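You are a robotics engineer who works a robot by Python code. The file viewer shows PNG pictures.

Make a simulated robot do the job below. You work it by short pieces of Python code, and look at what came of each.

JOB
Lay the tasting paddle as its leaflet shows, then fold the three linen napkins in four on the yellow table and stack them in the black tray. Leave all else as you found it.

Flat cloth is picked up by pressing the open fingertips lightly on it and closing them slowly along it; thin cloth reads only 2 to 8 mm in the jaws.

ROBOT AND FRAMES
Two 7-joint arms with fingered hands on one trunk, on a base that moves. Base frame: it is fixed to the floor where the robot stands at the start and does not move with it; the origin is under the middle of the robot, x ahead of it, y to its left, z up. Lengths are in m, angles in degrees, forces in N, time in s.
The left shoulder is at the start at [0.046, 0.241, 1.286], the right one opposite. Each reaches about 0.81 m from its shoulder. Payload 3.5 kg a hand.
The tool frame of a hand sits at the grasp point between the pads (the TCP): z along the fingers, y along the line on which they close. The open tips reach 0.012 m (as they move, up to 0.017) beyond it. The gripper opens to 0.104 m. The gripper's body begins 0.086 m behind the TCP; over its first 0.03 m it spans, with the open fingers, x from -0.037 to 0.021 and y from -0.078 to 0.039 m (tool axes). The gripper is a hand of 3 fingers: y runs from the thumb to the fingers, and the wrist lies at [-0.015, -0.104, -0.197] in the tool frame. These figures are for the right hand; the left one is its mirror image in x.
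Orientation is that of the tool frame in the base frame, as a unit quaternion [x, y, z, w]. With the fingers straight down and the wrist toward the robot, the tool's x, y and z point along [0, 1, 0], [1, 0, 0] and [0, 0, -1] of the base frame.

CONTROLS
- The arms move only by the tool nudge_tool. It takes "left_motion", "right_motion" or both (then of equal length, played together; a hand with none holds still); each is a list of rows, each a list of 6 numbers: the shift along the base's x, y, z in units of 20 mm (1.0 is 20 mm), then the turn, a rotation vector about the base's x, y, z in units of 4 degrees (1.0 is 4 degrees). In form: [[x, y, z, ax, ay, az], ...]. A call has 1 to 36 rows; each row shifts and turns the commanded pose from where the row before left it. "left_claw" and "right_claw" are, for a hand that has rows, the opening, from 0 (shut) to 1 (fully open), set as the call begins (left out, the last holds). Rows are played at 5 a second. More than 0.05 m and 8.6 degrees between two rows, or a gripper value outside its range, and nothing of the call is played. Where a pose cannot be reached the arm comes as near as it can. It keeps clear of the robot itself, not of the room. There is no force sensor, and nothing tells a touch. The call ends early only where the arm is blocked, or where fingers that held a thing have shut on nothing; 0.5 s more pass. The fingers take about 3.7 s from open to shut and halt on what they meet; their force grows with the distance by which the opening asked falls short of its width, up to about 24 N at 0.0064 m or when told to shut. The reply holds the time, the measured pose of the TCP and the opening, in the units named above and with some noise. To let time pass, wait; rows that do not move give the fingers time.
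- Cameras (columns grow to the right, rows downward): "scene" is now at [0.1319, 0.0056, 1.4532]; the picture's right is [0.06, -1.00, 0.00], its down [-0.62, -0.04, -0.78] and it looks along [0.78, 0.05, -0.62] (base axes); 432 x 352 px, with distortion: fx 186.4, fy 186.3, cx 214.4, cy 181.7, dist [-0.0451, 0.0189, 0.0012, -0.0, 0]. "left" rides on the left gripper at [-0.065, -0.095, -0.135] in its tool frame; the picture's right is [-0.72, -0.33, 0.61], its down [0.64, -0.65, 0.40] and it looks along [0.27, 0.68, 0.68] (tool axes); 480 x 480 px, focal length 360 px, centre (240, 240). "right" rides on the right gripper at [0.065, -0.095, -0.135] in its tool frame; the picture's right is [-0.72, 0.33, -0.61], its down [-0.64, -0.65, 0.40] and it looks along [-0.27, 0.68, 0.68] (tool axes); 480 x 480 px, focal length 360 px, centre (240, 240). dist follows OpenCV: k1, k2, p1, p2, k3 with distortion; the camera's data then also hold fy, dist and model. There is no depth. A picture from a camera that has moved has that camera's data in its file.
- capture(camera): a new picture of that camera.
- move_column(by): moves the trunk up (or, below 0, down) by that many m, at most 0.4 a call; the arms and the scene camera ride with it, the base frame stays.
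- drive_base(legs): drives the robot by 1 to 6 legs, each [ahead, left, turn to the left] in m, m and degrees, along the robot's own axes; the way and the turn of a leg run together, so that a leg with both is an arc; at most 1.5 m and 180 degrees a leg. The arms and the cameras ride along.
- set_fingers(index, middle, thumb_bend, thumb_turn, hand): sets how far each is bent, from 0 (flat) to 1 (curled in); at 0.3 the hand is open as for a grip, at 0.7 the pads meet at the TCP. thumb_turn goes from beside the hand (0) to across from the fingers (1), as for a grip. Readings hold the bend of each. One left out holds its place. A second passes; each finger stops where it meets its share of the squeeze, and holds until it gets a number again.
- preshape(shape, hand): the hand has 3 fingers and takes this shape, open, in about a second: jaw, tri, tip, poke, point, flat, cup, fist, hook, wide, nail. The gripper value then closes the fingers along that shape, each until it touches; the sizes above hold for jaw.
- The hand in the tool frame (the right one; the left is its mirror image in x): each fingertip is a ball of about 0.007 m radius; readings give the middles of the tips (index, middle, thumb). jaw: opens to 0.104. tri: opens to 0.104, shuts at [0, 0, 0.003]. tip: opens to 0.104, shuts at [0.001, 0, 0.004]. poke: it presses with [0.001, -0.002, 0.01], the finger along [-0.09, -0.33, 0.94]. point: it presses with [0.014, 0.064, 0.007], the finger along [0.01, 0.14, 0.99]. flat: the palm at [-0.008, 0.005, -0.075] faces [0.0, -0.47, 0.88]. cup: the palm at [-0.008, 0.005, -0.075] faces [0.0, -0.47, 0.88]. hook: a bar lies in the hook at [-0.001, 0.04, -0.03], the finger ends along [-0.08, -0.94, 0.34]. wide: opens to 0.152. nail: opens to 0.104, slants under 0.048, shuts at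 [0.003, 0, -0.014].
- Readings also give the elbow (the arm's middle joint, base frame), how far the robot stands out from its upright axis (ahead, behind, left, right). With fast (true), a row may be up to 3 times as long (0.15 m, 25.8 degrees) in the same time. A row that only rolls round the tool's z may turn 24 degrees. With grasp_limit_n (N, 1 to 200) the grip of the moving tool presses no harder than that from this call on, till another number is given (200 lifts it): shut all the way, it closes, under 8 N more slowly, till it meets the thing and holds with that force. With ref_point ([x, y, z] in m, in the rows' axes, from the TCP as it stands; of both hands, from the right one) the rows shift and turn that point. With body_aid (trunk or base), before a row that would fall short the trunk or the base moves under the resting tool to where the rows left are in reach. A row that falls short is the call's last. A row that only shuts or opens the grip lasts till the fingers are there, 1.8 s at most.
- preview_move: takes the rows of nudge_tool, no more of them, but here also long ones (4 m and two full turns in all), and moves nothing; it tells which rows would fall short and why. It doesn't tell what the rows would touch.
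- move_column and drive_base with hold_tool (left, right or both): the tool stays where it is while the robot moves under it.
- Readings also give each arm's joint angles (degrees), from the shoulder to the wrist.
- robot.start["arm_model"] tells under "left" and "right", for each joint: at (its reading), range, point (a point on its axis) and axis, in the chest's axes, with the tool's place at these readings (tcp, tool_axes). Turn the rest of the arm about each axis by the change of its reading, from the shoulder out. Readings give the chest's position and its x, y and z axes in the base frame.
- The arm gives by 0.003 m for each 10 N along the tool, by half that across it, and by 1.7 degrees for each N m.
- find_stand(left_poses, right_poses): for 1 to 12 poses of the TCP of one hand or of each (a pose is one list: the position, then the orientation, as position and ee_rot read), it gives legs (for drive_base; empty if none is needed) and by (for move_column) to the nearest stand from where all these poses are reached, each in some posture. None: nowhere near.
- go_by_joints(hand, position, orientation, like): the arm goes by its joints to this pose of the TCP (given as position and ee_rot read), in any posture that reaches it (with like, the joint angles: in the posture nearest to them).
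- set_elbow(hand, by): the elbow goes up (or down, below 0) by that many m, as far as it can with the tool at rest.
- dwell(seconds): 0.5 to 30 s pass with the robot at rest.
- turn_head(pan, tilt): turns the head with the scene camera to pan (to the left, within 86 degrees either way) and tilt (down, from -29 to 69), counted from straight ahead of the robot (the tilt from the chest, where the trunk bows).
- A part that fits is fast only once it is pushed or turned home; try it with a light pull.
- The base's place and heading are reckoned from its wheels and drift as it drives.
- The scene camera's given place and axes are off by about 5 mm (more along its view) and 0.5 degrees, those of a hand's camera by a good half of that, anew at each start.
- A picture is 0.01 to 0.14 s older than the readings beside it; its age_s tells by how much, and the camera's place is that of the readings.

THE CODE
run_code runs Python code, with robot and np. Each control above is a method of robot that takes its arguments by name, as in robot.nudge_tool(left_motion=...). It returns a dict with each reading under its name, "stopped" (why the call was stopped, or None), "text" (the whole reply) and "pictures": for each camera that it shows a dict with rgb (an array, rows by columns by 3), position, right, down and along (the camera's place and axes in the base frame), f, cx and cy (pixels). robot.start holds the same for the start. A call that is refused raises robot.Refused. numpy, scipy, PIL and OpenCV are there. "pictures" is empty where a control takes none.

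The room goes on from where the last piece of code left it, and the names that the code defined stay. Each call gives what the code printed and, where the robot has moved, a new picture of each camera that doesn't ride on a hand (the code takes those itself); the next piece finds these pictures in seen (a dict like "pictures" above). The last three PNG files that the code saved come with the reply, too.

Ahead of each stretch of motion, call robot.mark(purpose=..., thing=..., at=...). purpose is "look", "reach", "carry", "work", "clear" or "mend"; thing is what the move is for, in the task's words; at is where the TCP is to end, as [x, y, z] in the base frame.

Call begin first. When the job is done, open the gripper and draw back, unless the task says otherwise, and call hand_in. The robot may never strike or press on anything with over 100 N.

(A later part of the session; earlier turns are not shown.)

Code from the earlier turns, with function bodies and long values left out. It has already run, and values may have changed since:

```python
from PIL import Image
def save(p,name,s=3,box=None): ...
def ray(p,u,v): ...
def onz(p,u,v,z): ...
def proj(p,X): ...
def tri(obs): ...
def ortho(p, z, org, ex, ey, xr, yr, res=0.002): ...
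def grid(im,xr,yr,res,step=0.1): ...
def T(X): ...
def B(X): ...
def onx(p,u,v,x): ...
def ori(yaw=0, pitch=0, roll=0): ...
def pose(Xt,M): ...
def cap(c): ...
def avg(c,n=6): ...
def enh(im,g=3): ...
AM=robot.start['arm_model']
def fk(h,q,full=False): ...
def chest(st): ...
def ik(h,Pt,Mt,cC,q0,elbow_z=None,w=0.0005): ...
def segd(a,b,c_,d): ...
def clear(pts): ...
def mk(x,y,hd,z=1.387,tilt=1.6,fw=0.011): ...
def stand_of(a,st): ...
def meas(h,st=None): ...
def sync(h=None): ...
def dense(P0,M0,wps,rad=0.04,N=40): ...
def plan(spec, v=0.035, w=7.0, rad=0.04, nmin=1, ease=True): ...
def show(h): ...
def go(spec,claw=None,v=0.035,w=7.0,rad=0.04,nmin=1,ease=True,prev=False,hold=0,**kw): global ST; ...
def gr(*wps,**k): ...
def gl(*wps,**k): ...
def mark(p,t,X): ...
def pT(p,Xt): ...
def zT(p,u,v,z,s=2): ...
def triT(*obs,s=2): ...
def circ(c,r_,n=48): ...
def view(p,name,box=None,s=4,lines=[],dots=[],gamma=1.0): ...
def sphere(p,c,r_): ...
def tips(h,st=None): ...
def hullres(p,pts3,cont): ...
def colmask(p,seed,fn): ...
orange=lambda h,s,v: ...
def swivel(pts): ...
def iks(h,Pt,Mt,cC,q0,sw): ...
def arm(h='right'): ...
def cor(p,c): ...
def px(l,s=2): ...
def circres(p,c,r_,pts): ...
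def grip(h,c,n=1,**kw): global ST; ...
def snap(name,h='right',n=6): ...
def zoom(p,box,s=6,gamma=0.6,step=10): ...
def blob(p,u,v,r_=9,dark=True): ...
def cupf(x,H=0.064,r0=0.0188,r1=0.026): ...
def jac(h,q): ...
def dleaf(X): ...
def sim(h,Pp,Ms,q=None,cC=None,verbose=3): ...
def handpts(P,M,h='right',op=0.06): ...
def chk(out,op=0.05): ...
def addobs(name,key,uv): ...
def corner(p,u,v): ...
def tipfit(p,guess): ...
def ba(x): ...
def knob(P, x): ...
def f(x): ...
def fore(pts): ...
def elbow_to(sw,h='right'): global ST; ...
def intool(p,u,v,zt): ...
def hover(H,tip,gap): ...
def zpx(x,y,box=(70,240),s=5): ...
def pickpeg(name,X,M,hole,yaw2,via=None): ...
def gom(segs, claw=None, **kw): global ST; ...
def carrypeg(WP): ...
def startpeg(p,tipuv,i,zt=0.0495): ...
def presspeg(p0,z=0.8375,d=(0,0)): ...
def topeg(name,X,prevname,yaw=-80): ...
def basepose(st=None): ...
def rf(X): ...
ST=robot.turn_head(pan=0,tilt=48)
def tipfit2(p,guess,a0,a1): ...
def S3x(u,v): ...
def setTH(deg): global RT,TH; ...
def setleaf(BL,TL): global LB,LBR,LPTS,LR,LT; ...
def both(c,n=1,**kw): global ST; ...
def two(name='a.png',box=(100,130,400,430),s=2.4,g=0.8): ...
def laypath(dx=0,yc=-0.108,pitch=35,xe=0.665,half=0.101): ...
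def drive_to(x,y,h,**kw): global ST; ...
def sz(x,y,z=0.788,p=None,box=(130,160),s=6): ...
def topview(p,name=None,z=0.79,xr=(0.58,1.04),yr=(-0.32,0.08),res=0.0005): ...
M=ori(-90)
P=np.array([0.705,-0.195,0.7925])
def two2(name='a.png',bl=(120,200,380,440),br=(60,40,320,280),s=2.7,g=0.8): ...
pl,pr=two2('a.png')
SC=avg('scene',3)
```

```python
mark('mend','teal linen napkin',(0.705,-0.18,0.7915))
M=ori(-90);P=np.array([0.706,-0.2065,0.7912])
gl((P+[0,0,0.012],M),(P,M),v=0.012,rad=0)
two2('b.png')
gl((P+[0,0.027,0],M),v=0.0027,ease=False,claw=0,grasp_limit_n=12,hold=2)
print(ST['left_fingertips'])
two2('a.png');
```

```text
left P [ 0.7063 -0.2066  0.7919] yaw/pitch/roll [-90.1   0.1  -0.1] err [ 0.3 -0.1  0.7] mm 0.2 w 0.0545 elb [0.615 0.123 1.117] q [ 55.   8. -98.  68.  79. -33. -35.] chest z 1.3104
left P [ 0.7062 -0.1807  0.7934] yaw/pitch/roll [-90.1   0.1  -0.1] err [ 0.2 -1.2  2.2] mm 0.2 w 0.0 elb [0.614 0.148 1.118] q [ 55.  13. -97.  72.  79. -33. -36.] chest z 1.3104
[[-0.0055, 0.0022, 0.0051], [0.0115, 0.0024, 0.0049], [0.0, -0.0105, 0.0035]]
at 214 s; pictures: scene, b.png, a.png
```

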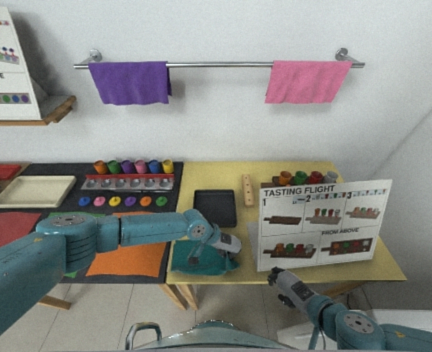

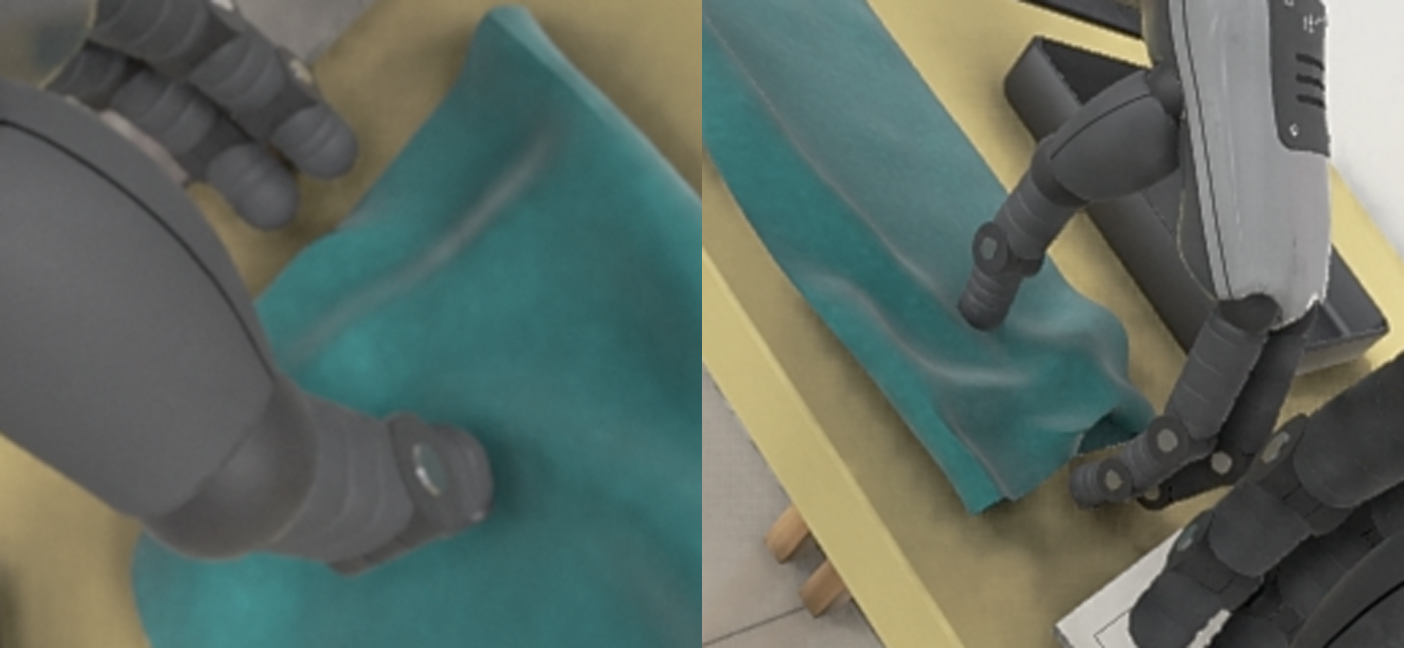

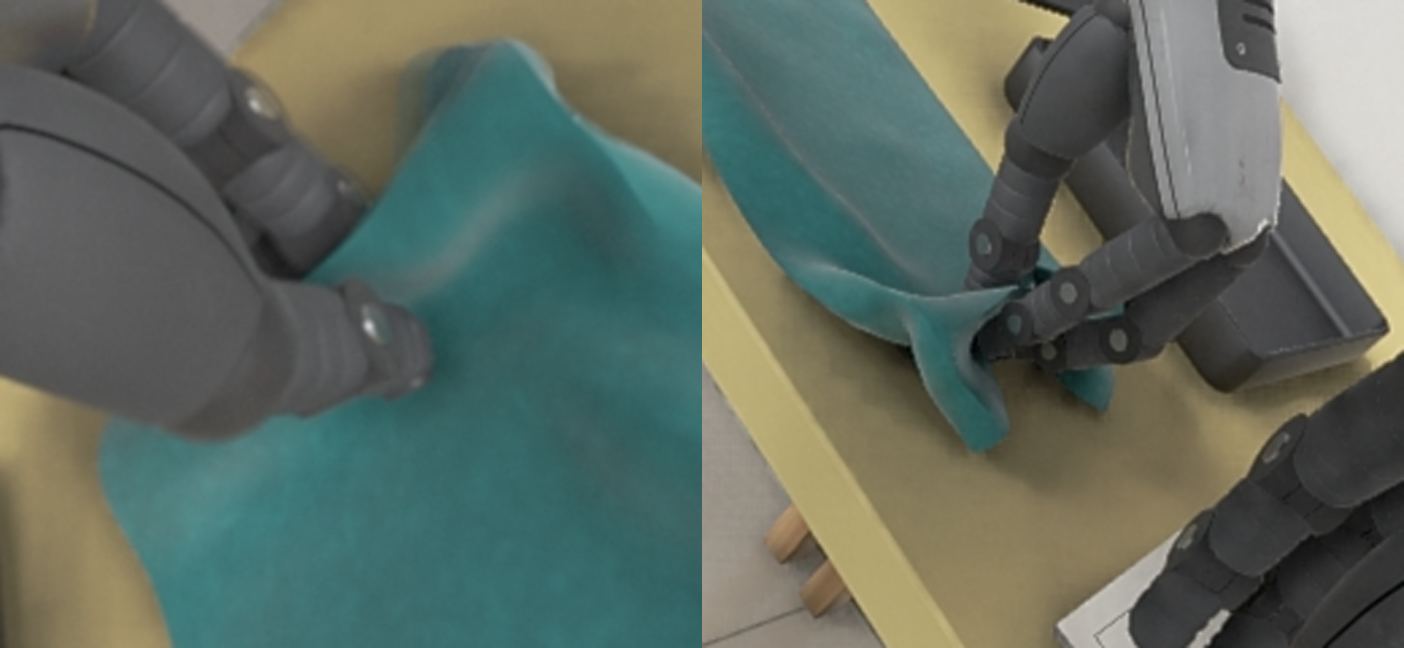

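```python
mark('work','teal linen napkin',(0.705,-0.015,0.81))
gl(((0.706,-0.177,0.815),ori(-90,2)),((0.706,-0.155,0.855),ori(-90,10)),v=0.012,rad=0.02)
pl,pr=two('a.png',(0,0,480,480),1.5);SC=avg('scene',3);topview(SC,'s.png');view(pr,'b.png',(0,0,300,300),3.5,gamma=0.8);
```

```text
left P [ 0.7068 -0.1555  0.8551] yaw/pitch/roll [-90.   10.   -0.1] err [ 0.8 -0.5  0.1] mm 0.1 w 0.0 elb [0.608 0.216 1.135] q [ 56.  26. -93.  88.  87. -30. -42.] chest z 1.3091
at 216 s; pictures: scene, a.png, s.png, b.png
```

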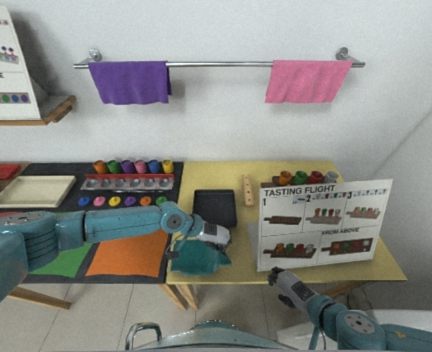

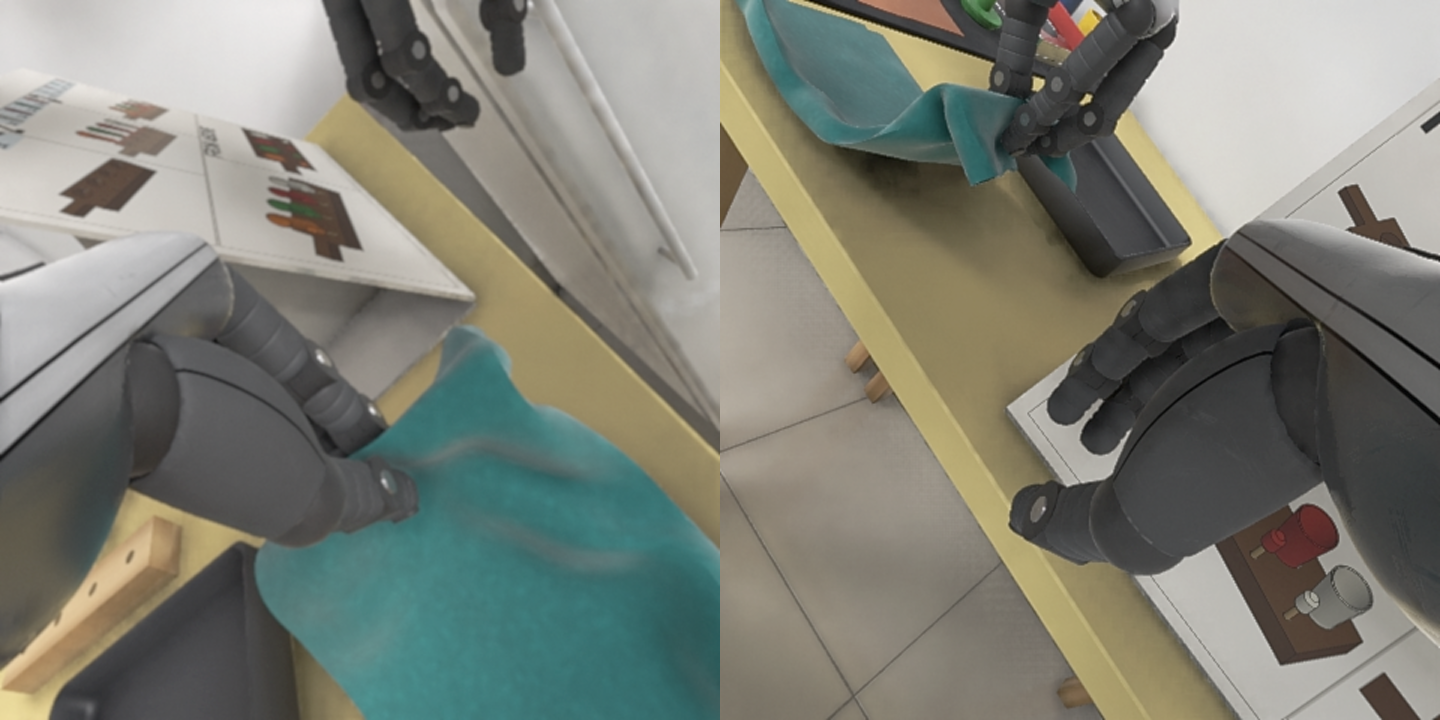

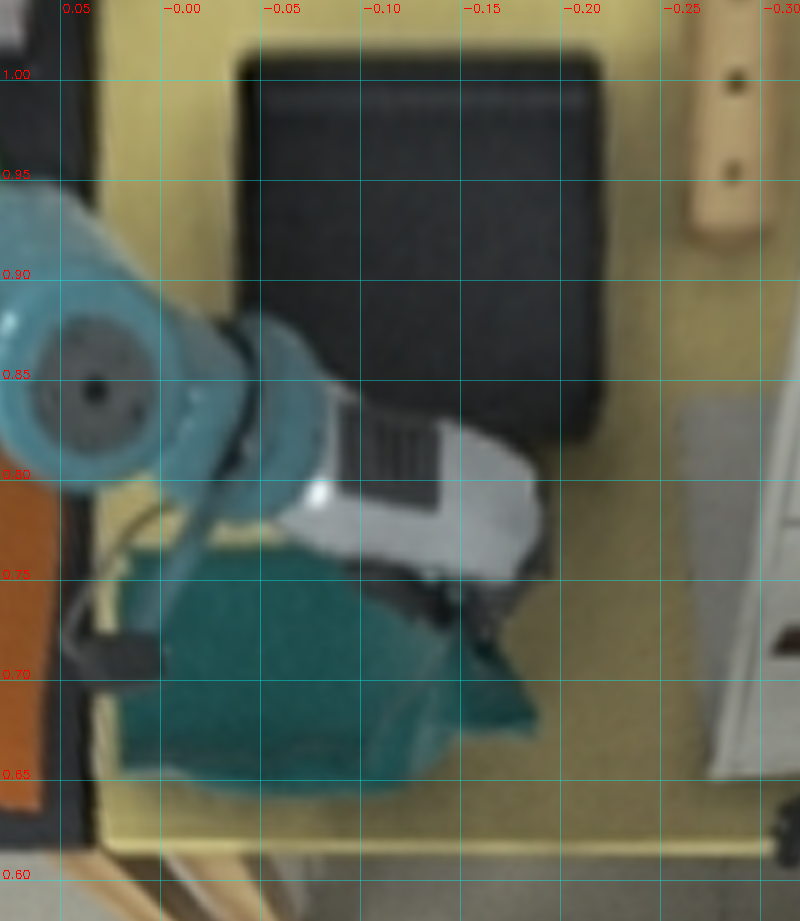

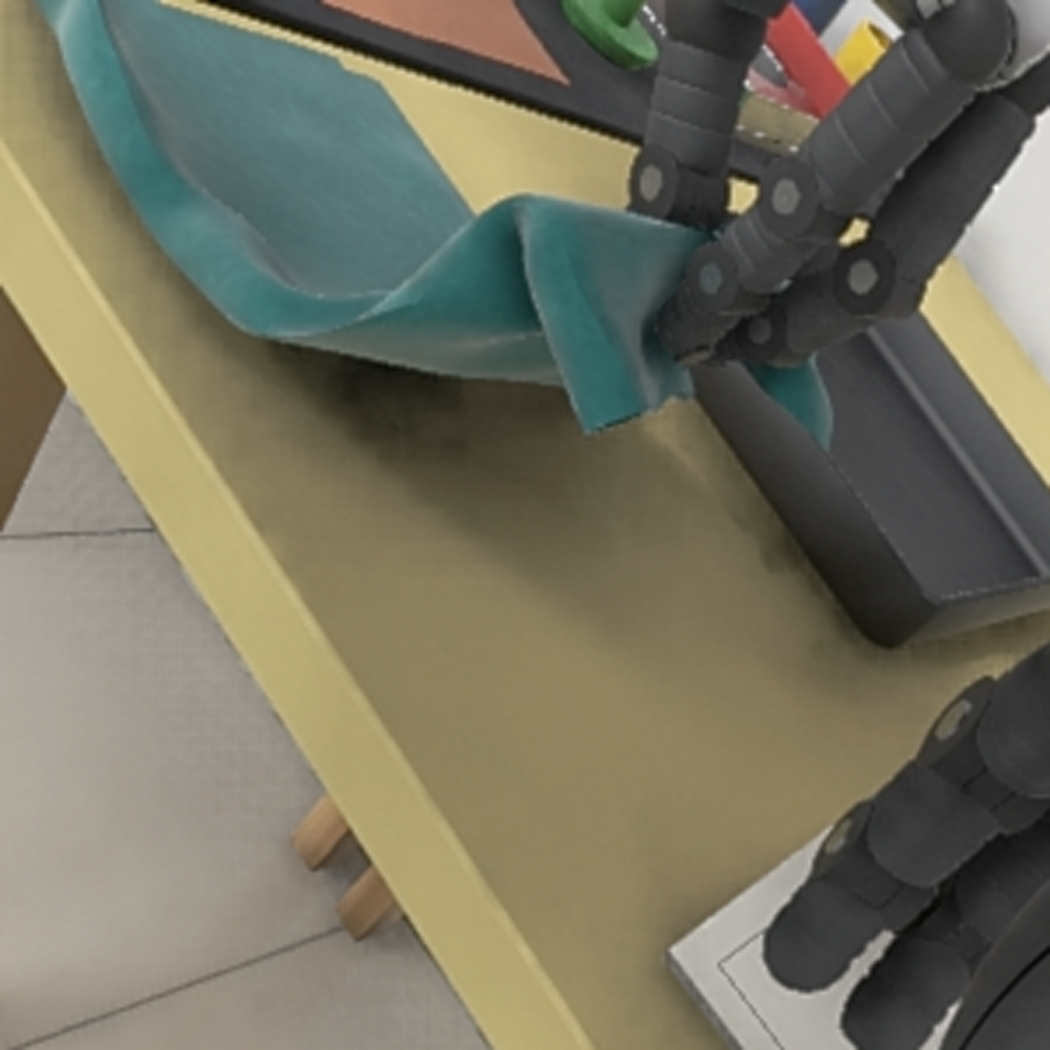

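```python
import inspect
show('left'); show('right')
```

```text
left P [ 0.7068 -0.1555  0.8551] yaw/pitch/roll [-90.   10.   -0.1] err [ 0.8 -0.5  0.1] mm 0.1 w 0.0 elb [0.608 0.216 1.135] q [ 56.  26. -93.  88.  87. -30. -42.] chest z 1.3091
right P [ 0.5841 -0.3099  0.8596] yaw/pitch/roll [24.8 10.1  0. ] err [-0.9  0.1 -0.4] mm 0.2 w 0.0251 elb [ 0.397 -0.627  1.15 ] q [  8.  64. -75. 133. -30. -50.  78.] chest z 1.3091
at 216 s; pictures: none, as the robot has not moved
```

```python
ps=snap('S','scene',3); pl=snap('L','left',2); pr=snap('R','right',2)
save(ps,'s.png',2.5)
Image.fromarray(np.hstack([view(pl,None,None,2,gamma=0.8),view(pr,None,None,2,gamma=0.8)])).save('a.png')
```

```text
at 216 s; pictures: s.png, a.png
```

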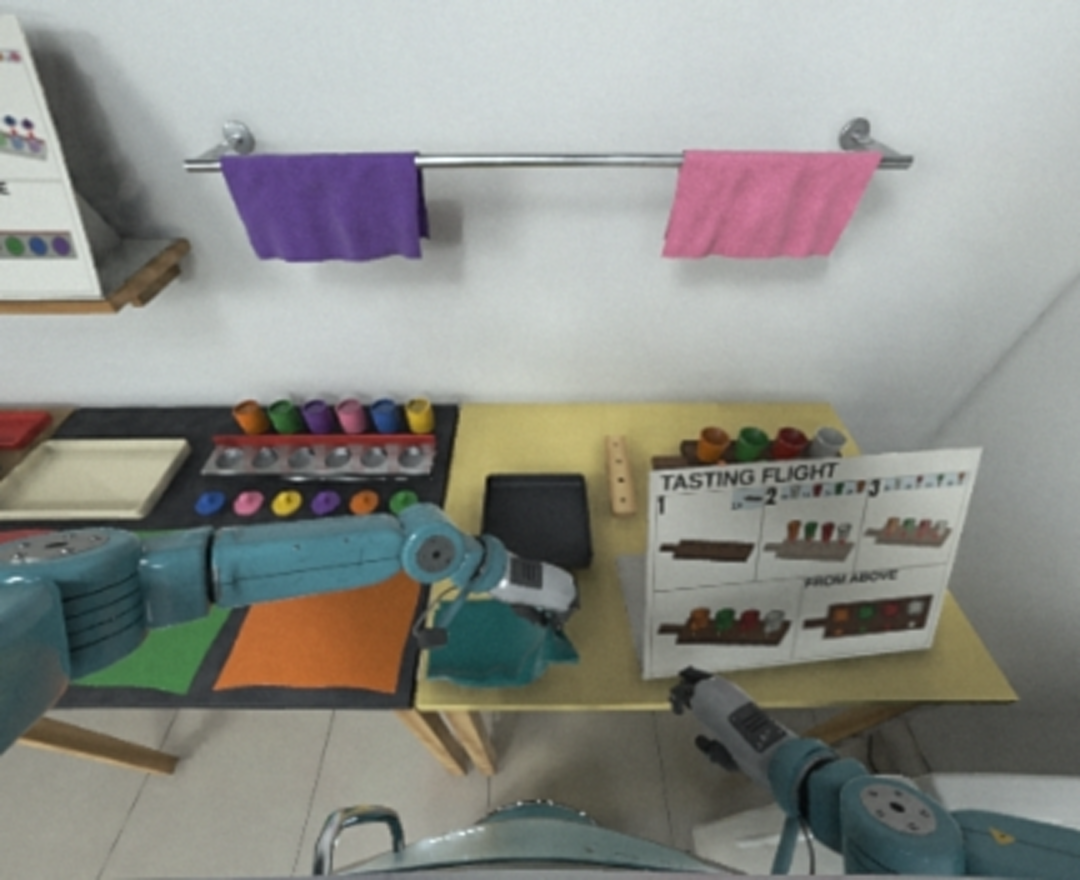

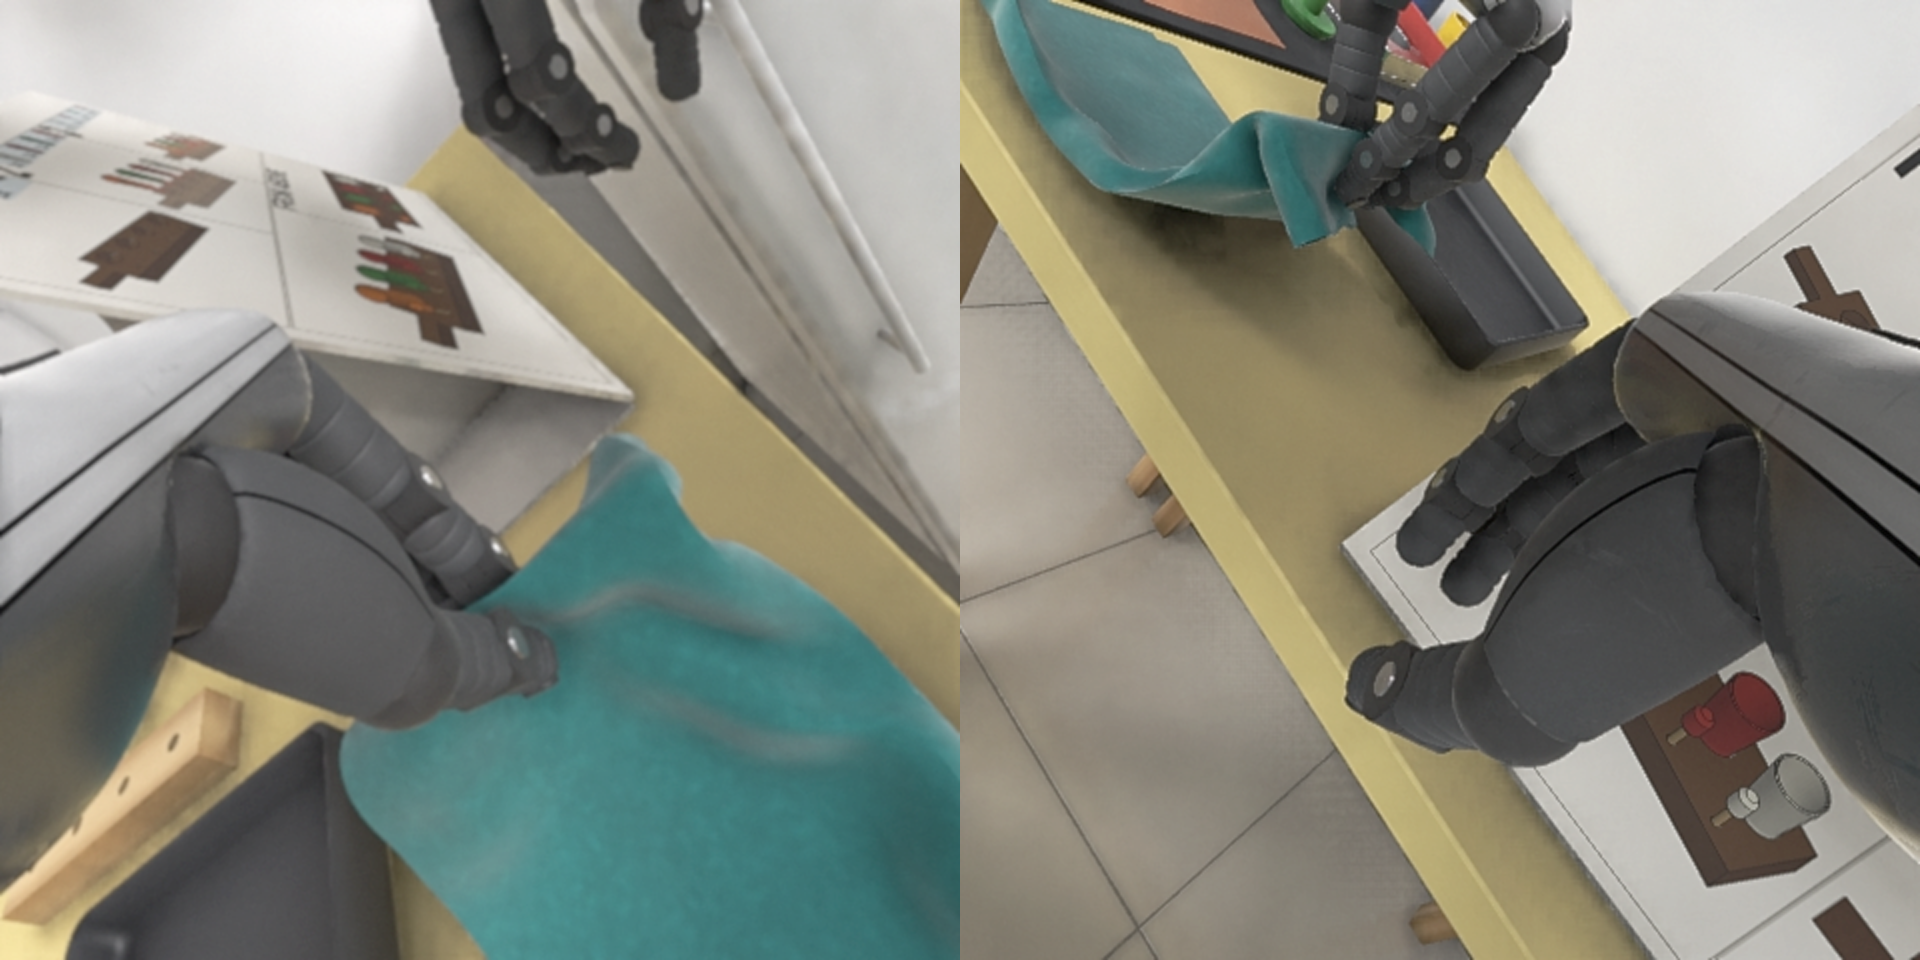

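```python
mark('work','second fold of the teal napkin',(0.706,-0.03,0.822))
gl(((0.706,-0.105,0.875),ori(-90,18)),((0.706,-0.06,0.860),ori(-90,28)),((0.706,-0.028,0.828),ori(-90,35)),v=0.014,w=4)
ps=snap('S','scene',3); pl=snap('L','left',2); pr=snap('R','right',2)
save(ps,'s.png',5,(130,190,290,310))
Image.fromarray(np.hstack([view(pl,None,None,2,gamma=0.8),view(pr,None,(0,0,240,240),4,gamma=0.8)])).save('a.png')
```

```text
left P [ 0.7065 -0.0289  0.8283] yaw/pitch/roll [-90.   35.1  -0. ] err [ 0.5 -0.9  0.3] mm 0.1 w 0.0 elb [0.509 0.269 1.083] q [  30.   36.  -60.   68.  136.  -55. -114.] chest z 1.3097
at 219 s; pictures: scene, s.png, a.png
```

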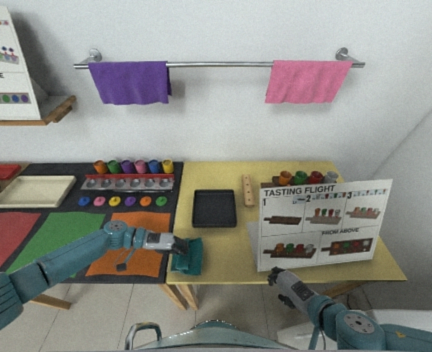

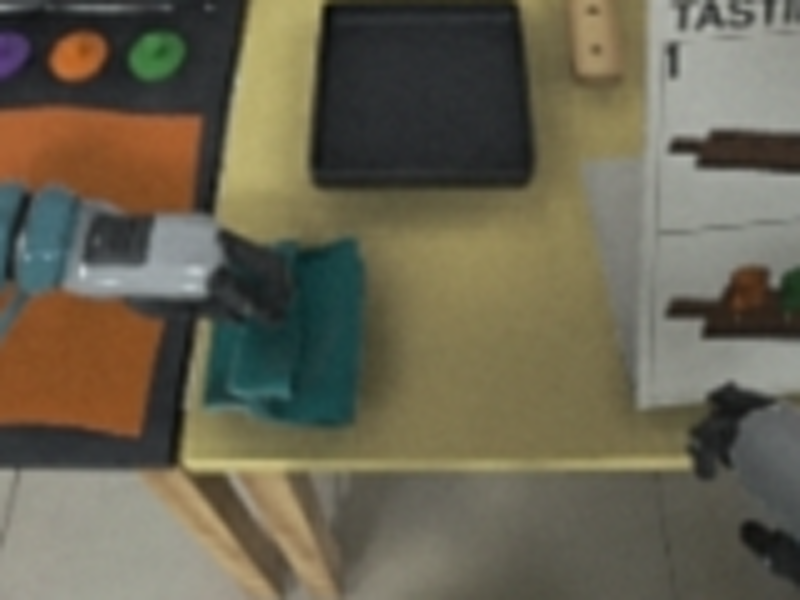

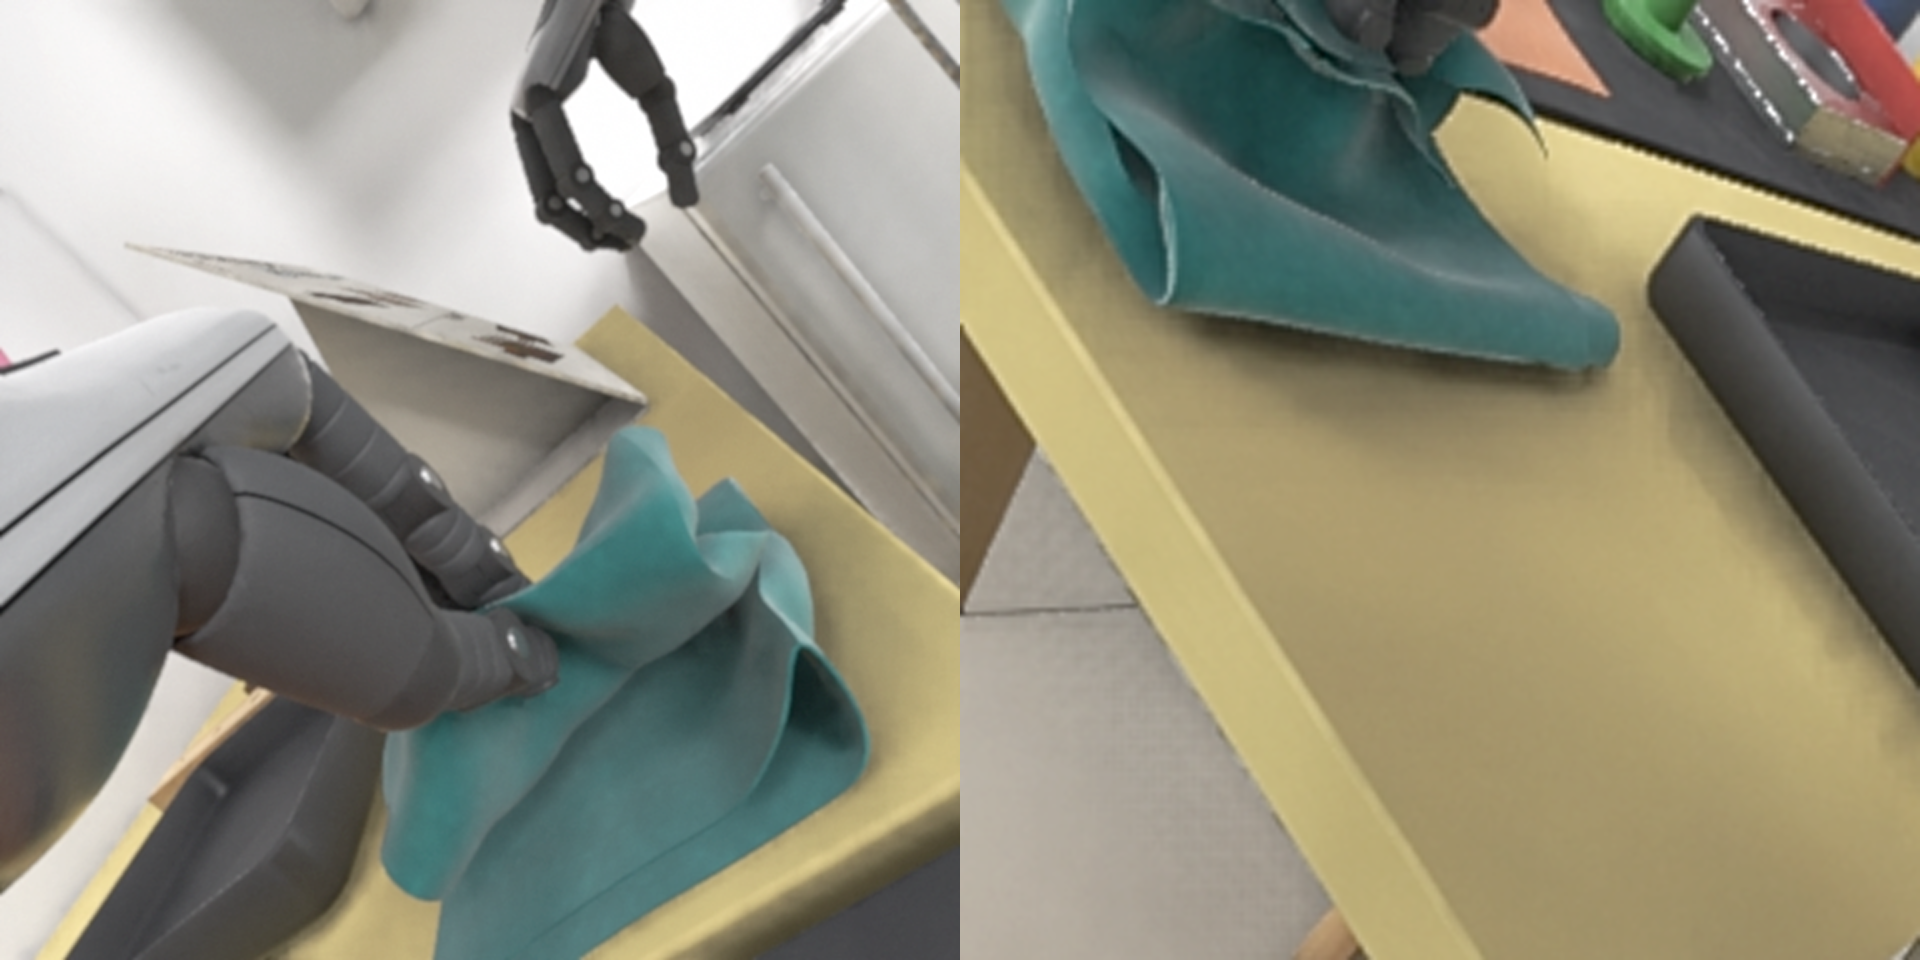

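```python
topview(ps,'t.png',z=0.795)
pl_=cor(pl,'left');pr_=cor(pr,'right')
print('left end front corner', zT(pl_,865,760,0.785), zT(pl_,540,958,0.785), zT(pl_,805,650,0.805))
print('fold ends R', zT(pr_,1168-960,303,0.795,4), zT(pr_,1615-960,345,0.792,4))
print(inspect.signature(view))
Image.fromarray(np.hstack([zoom(ps,(160,225,220,285),14),])).save('s.png')
```

```text
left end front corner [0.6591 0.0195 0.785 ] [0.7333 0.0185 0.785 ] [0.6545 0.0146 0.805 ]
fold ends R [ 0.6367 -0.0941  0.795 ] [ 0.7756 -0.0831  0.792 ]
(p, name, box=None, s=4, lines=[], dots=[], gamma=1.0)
at 219 s; pictures: t.png, s.png
```

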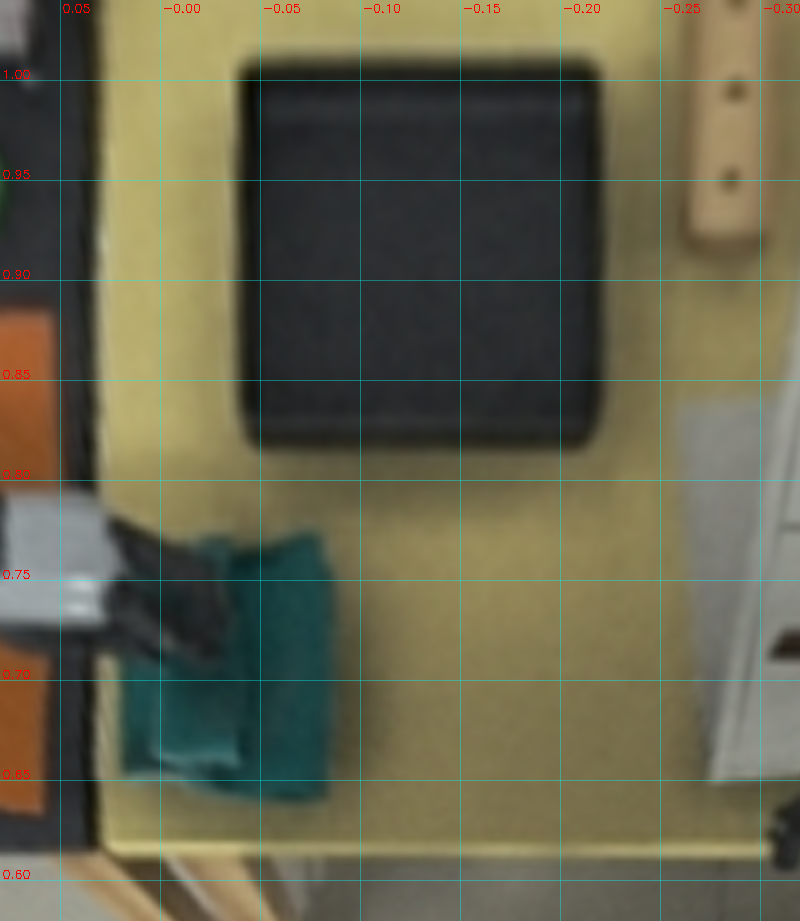

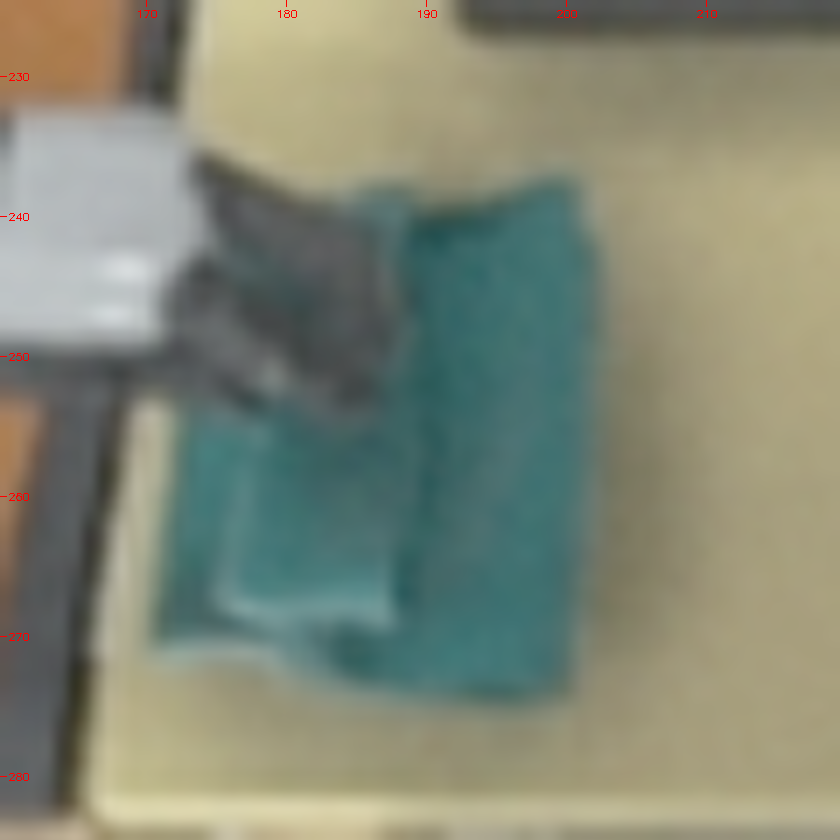

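```python
print(AM['left']['range'])
mark('work','second fold of the teal napkin',(0.706,-0.036,0.819))
gl(((0.706,-0.036,0.819),ori(-90,37)),v=0.008,w=4)
mark('clear','teal napkin',(0.706,-0.036,0.823))
gl(((0.706,-0.037,0.824),ori(-90,37)),v=0.002,ease=False,claw=0.42,hold=4)
ps=snap('S','scene',3); pl=snap('L','left',2); pr=snap('R','right',2)
Image.fromarray(zoom(ps,(160,225,220,285),14)).save('s.png')
Image.fromarray(np.hstack([view(pl,None,None,2,gamma=0.8),view(pr,None,(0,0,240,240),4,gamma=0.8)])).save('a.png')
```

```text
[[-66.0, 170.0], [-23.0, 147.0], [-147.0, 147.0], [2.0, 144.0], [-164.0, 164.0], [-115.0, 115.0], [-172.0, 172.0]]
left P [ 0.7069 -0.0366  0.8191] yaw/pitch/roll [-90.   36.9   0. ] err [ 0.9 -0.6  0.1] mm 0.1 w 0.0 elb [0.511 0.254 1.075] q [  29.   33.  -59.   64.  137.  -58. -117.] chest z 1.3097
left P [ 0.707  -0.0378  0.8243] yaw/pitch/roll [-90.   36.9   0. ] err [ 1.  -0.8  0.3] mm 0.1 w 0.0427 elb [0.51  0.259 1.076] q [  29.   34.  -59.   65.  136.  -57. -116.] chest z 1.3097
at 222 s; pictures: scene, s.png, a.png
```

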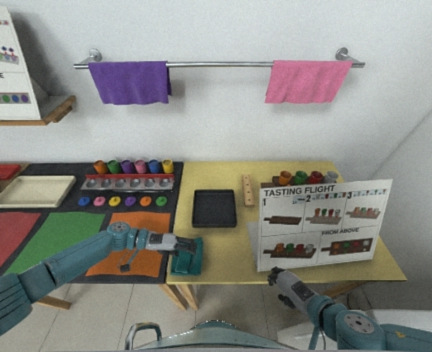

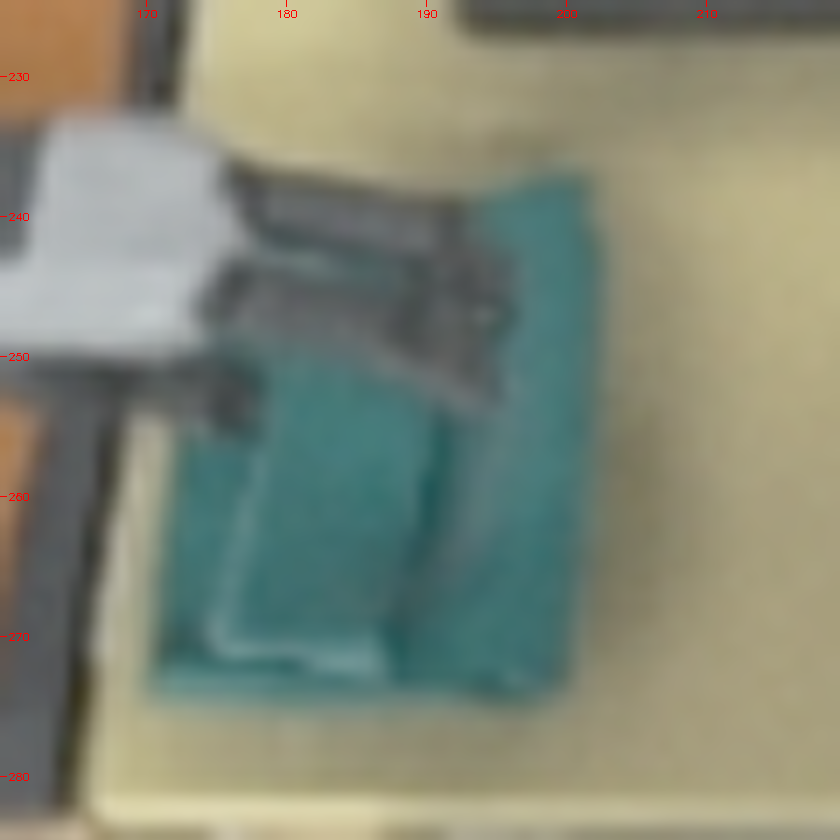

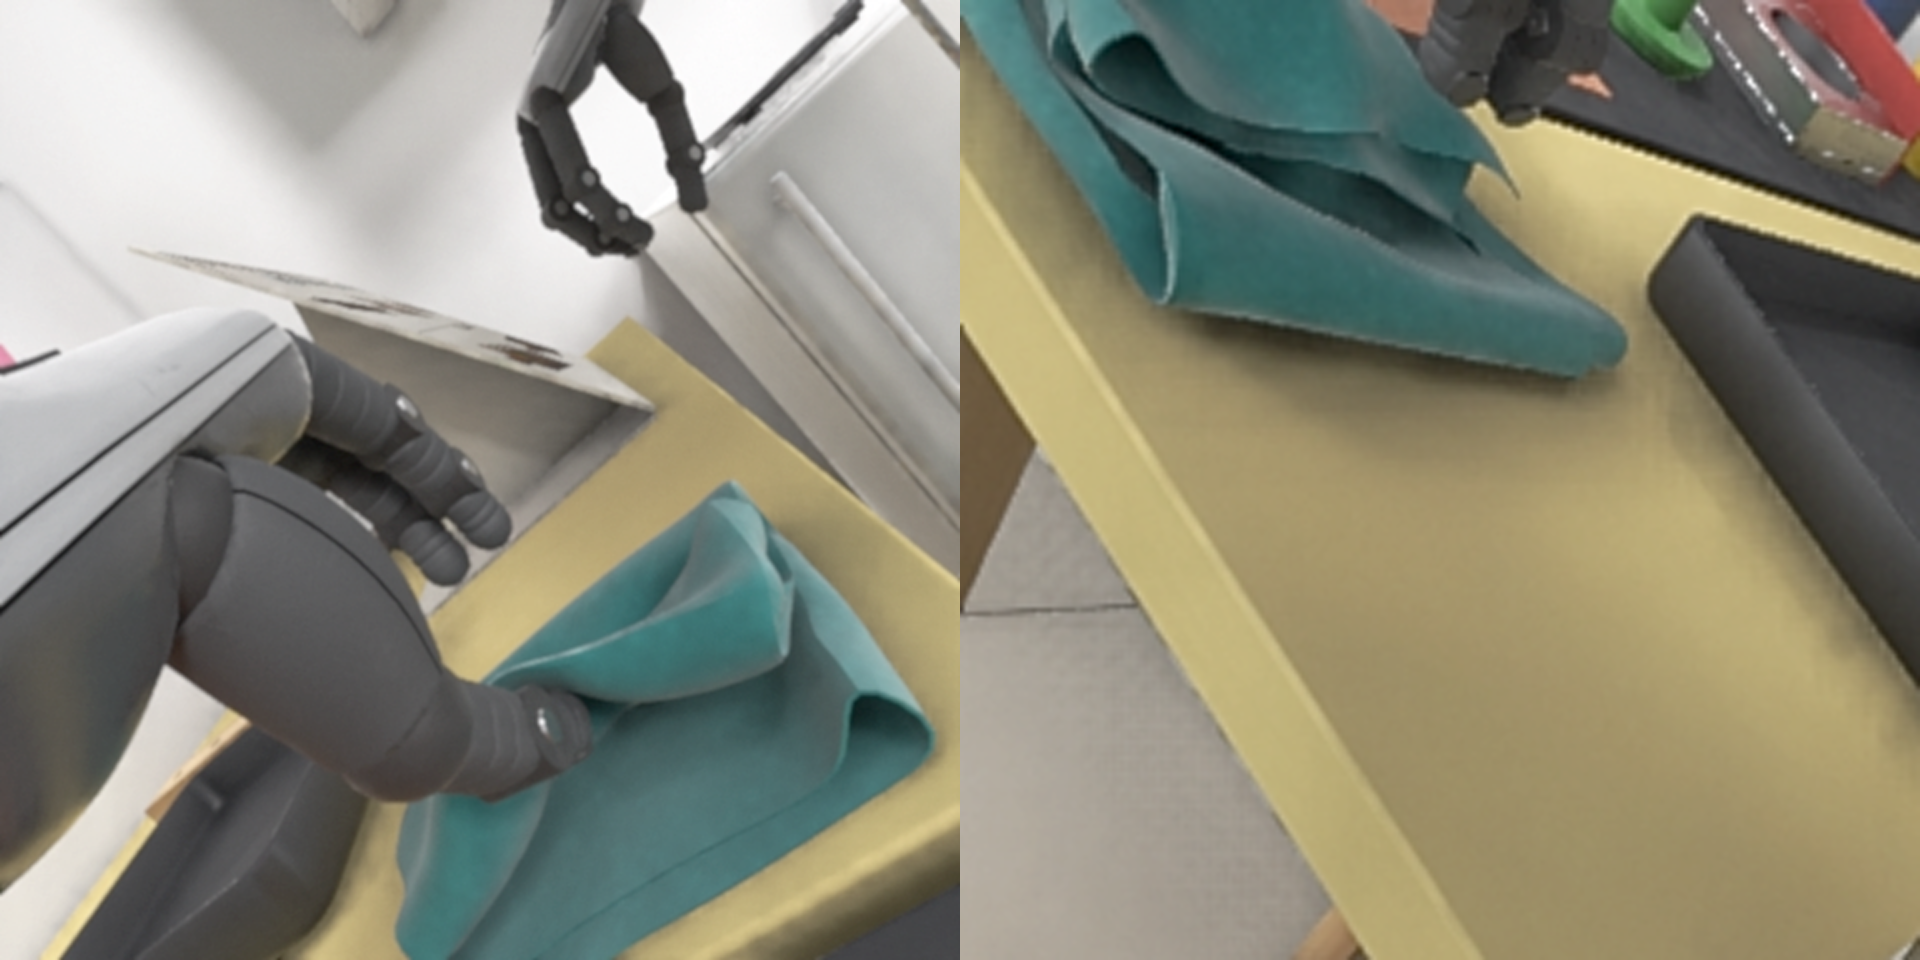

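```python
pl_=cor(pl,'left');pr_=cor(pr,'right')
print('tips',[T(x).round(4) for x in ST['left_fingertips']] if np.abs(ST['left_fingertips']).max()>0.3 else ST['left_fingertips'])
def ony(p,u,v,y):
    o,d=ray(p,u,v);o=T(o);d=T(d); return o+d*(y-o[1])/d[1]
for nm,(u,v) in dict(out1=(1250,120),out2=(1380,133),out3=(1480,160),outc=(1520,197),in1=(1230,135),in2=(1350,172),in3=(1460,220),inc=(1480,250),loop=(1330,225)).items():
    uu=(u-960+.5)/4-.5;vv=(v+.5)/4-.5
    print(nm,[ony(pr_,uu,vv,y).round(3) for y in (-0.035,-0.045,-0.055)])
for u,v in ((191,252),(190.5,258),(189,265),(187,272),(178.5,255),(175,270)):
    print(u,v,T(onz(ps,u,v,0.81)).round(3))
Image.fromarray(view(pr,None,(0,0,180,110),10,gamma=0.55)).save('a.png')
Image.fromarray(view(pl,None,(180,220,480,480),4,gamma=0.7)).save('b.png')
```

```text
tips [[-0.006, 0.029, 0.0039], [0.0113, 0.0295, 0.0042], [-0.0001, -0.03, 0.0029]]
out1 [array([ 0.689, -0.035,  0.797]), array([ 0.68 , -0.045,  0.804]), array([ 0.671, -0.055,  0.81 ])]
out2 [array([ 0.722, -0.035,  0.802]), array([ 0.712, -0.045,  0.809]), array([ 0.701, -0.055,  0.815])]
out3 [array([ 0.754, -0.035,  0.803]), array([ 0.743, -0.045,  0.809]), array([ 0.731, -0.055,  0.816])]
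outc [array([ 0.773, -0.035,  0.795]), array([ 0.761, -0.045,  0.802]), array([ 0.749, -0.055,  0.809])]
in1 [array([ 0.686, -0.035,  0.792]), array([ 0.677, -0.045,  0.799]), array([ 0.668, -0.055,  0.806])]
in2 [array([ 0.72 , -0.035,  0.79 ]), array([ 0.709, -0.045,  0.797]), array([ 0.699, -0.055,  0.804])]
in3 [array([ 0.759, -0.035,  0.784]), array([ 0.747, -0.045,  0.791]), array([ 0.736, -0.055,  0.799])]
inc [array([ 0.771, -0.035,  0.776]), array([ 0.759, -0.045,  0.784]), array([ 0.747, -0.055,  0.791])]
loop [array([ 0.722, -0.035,  0.775]), array([ 0.712, -0.045,  0.782]), array([ 0.701, -0.055,  0.79 ])]
191 252 [ 0.711 -0.048  0.81 ]
190.5 258 [ 0.69  -0.048  0.81 ]
189 265 [ 0.667 -0.045  0.81 ]
187 272 [ 0.644 -0.04   0.81 ]
178.5 255 [ 0.701 -0.006  0.81 ]
175 270 [0.651 0.    0.81 ]
at 222 s; pictures: a.png, b.png
```

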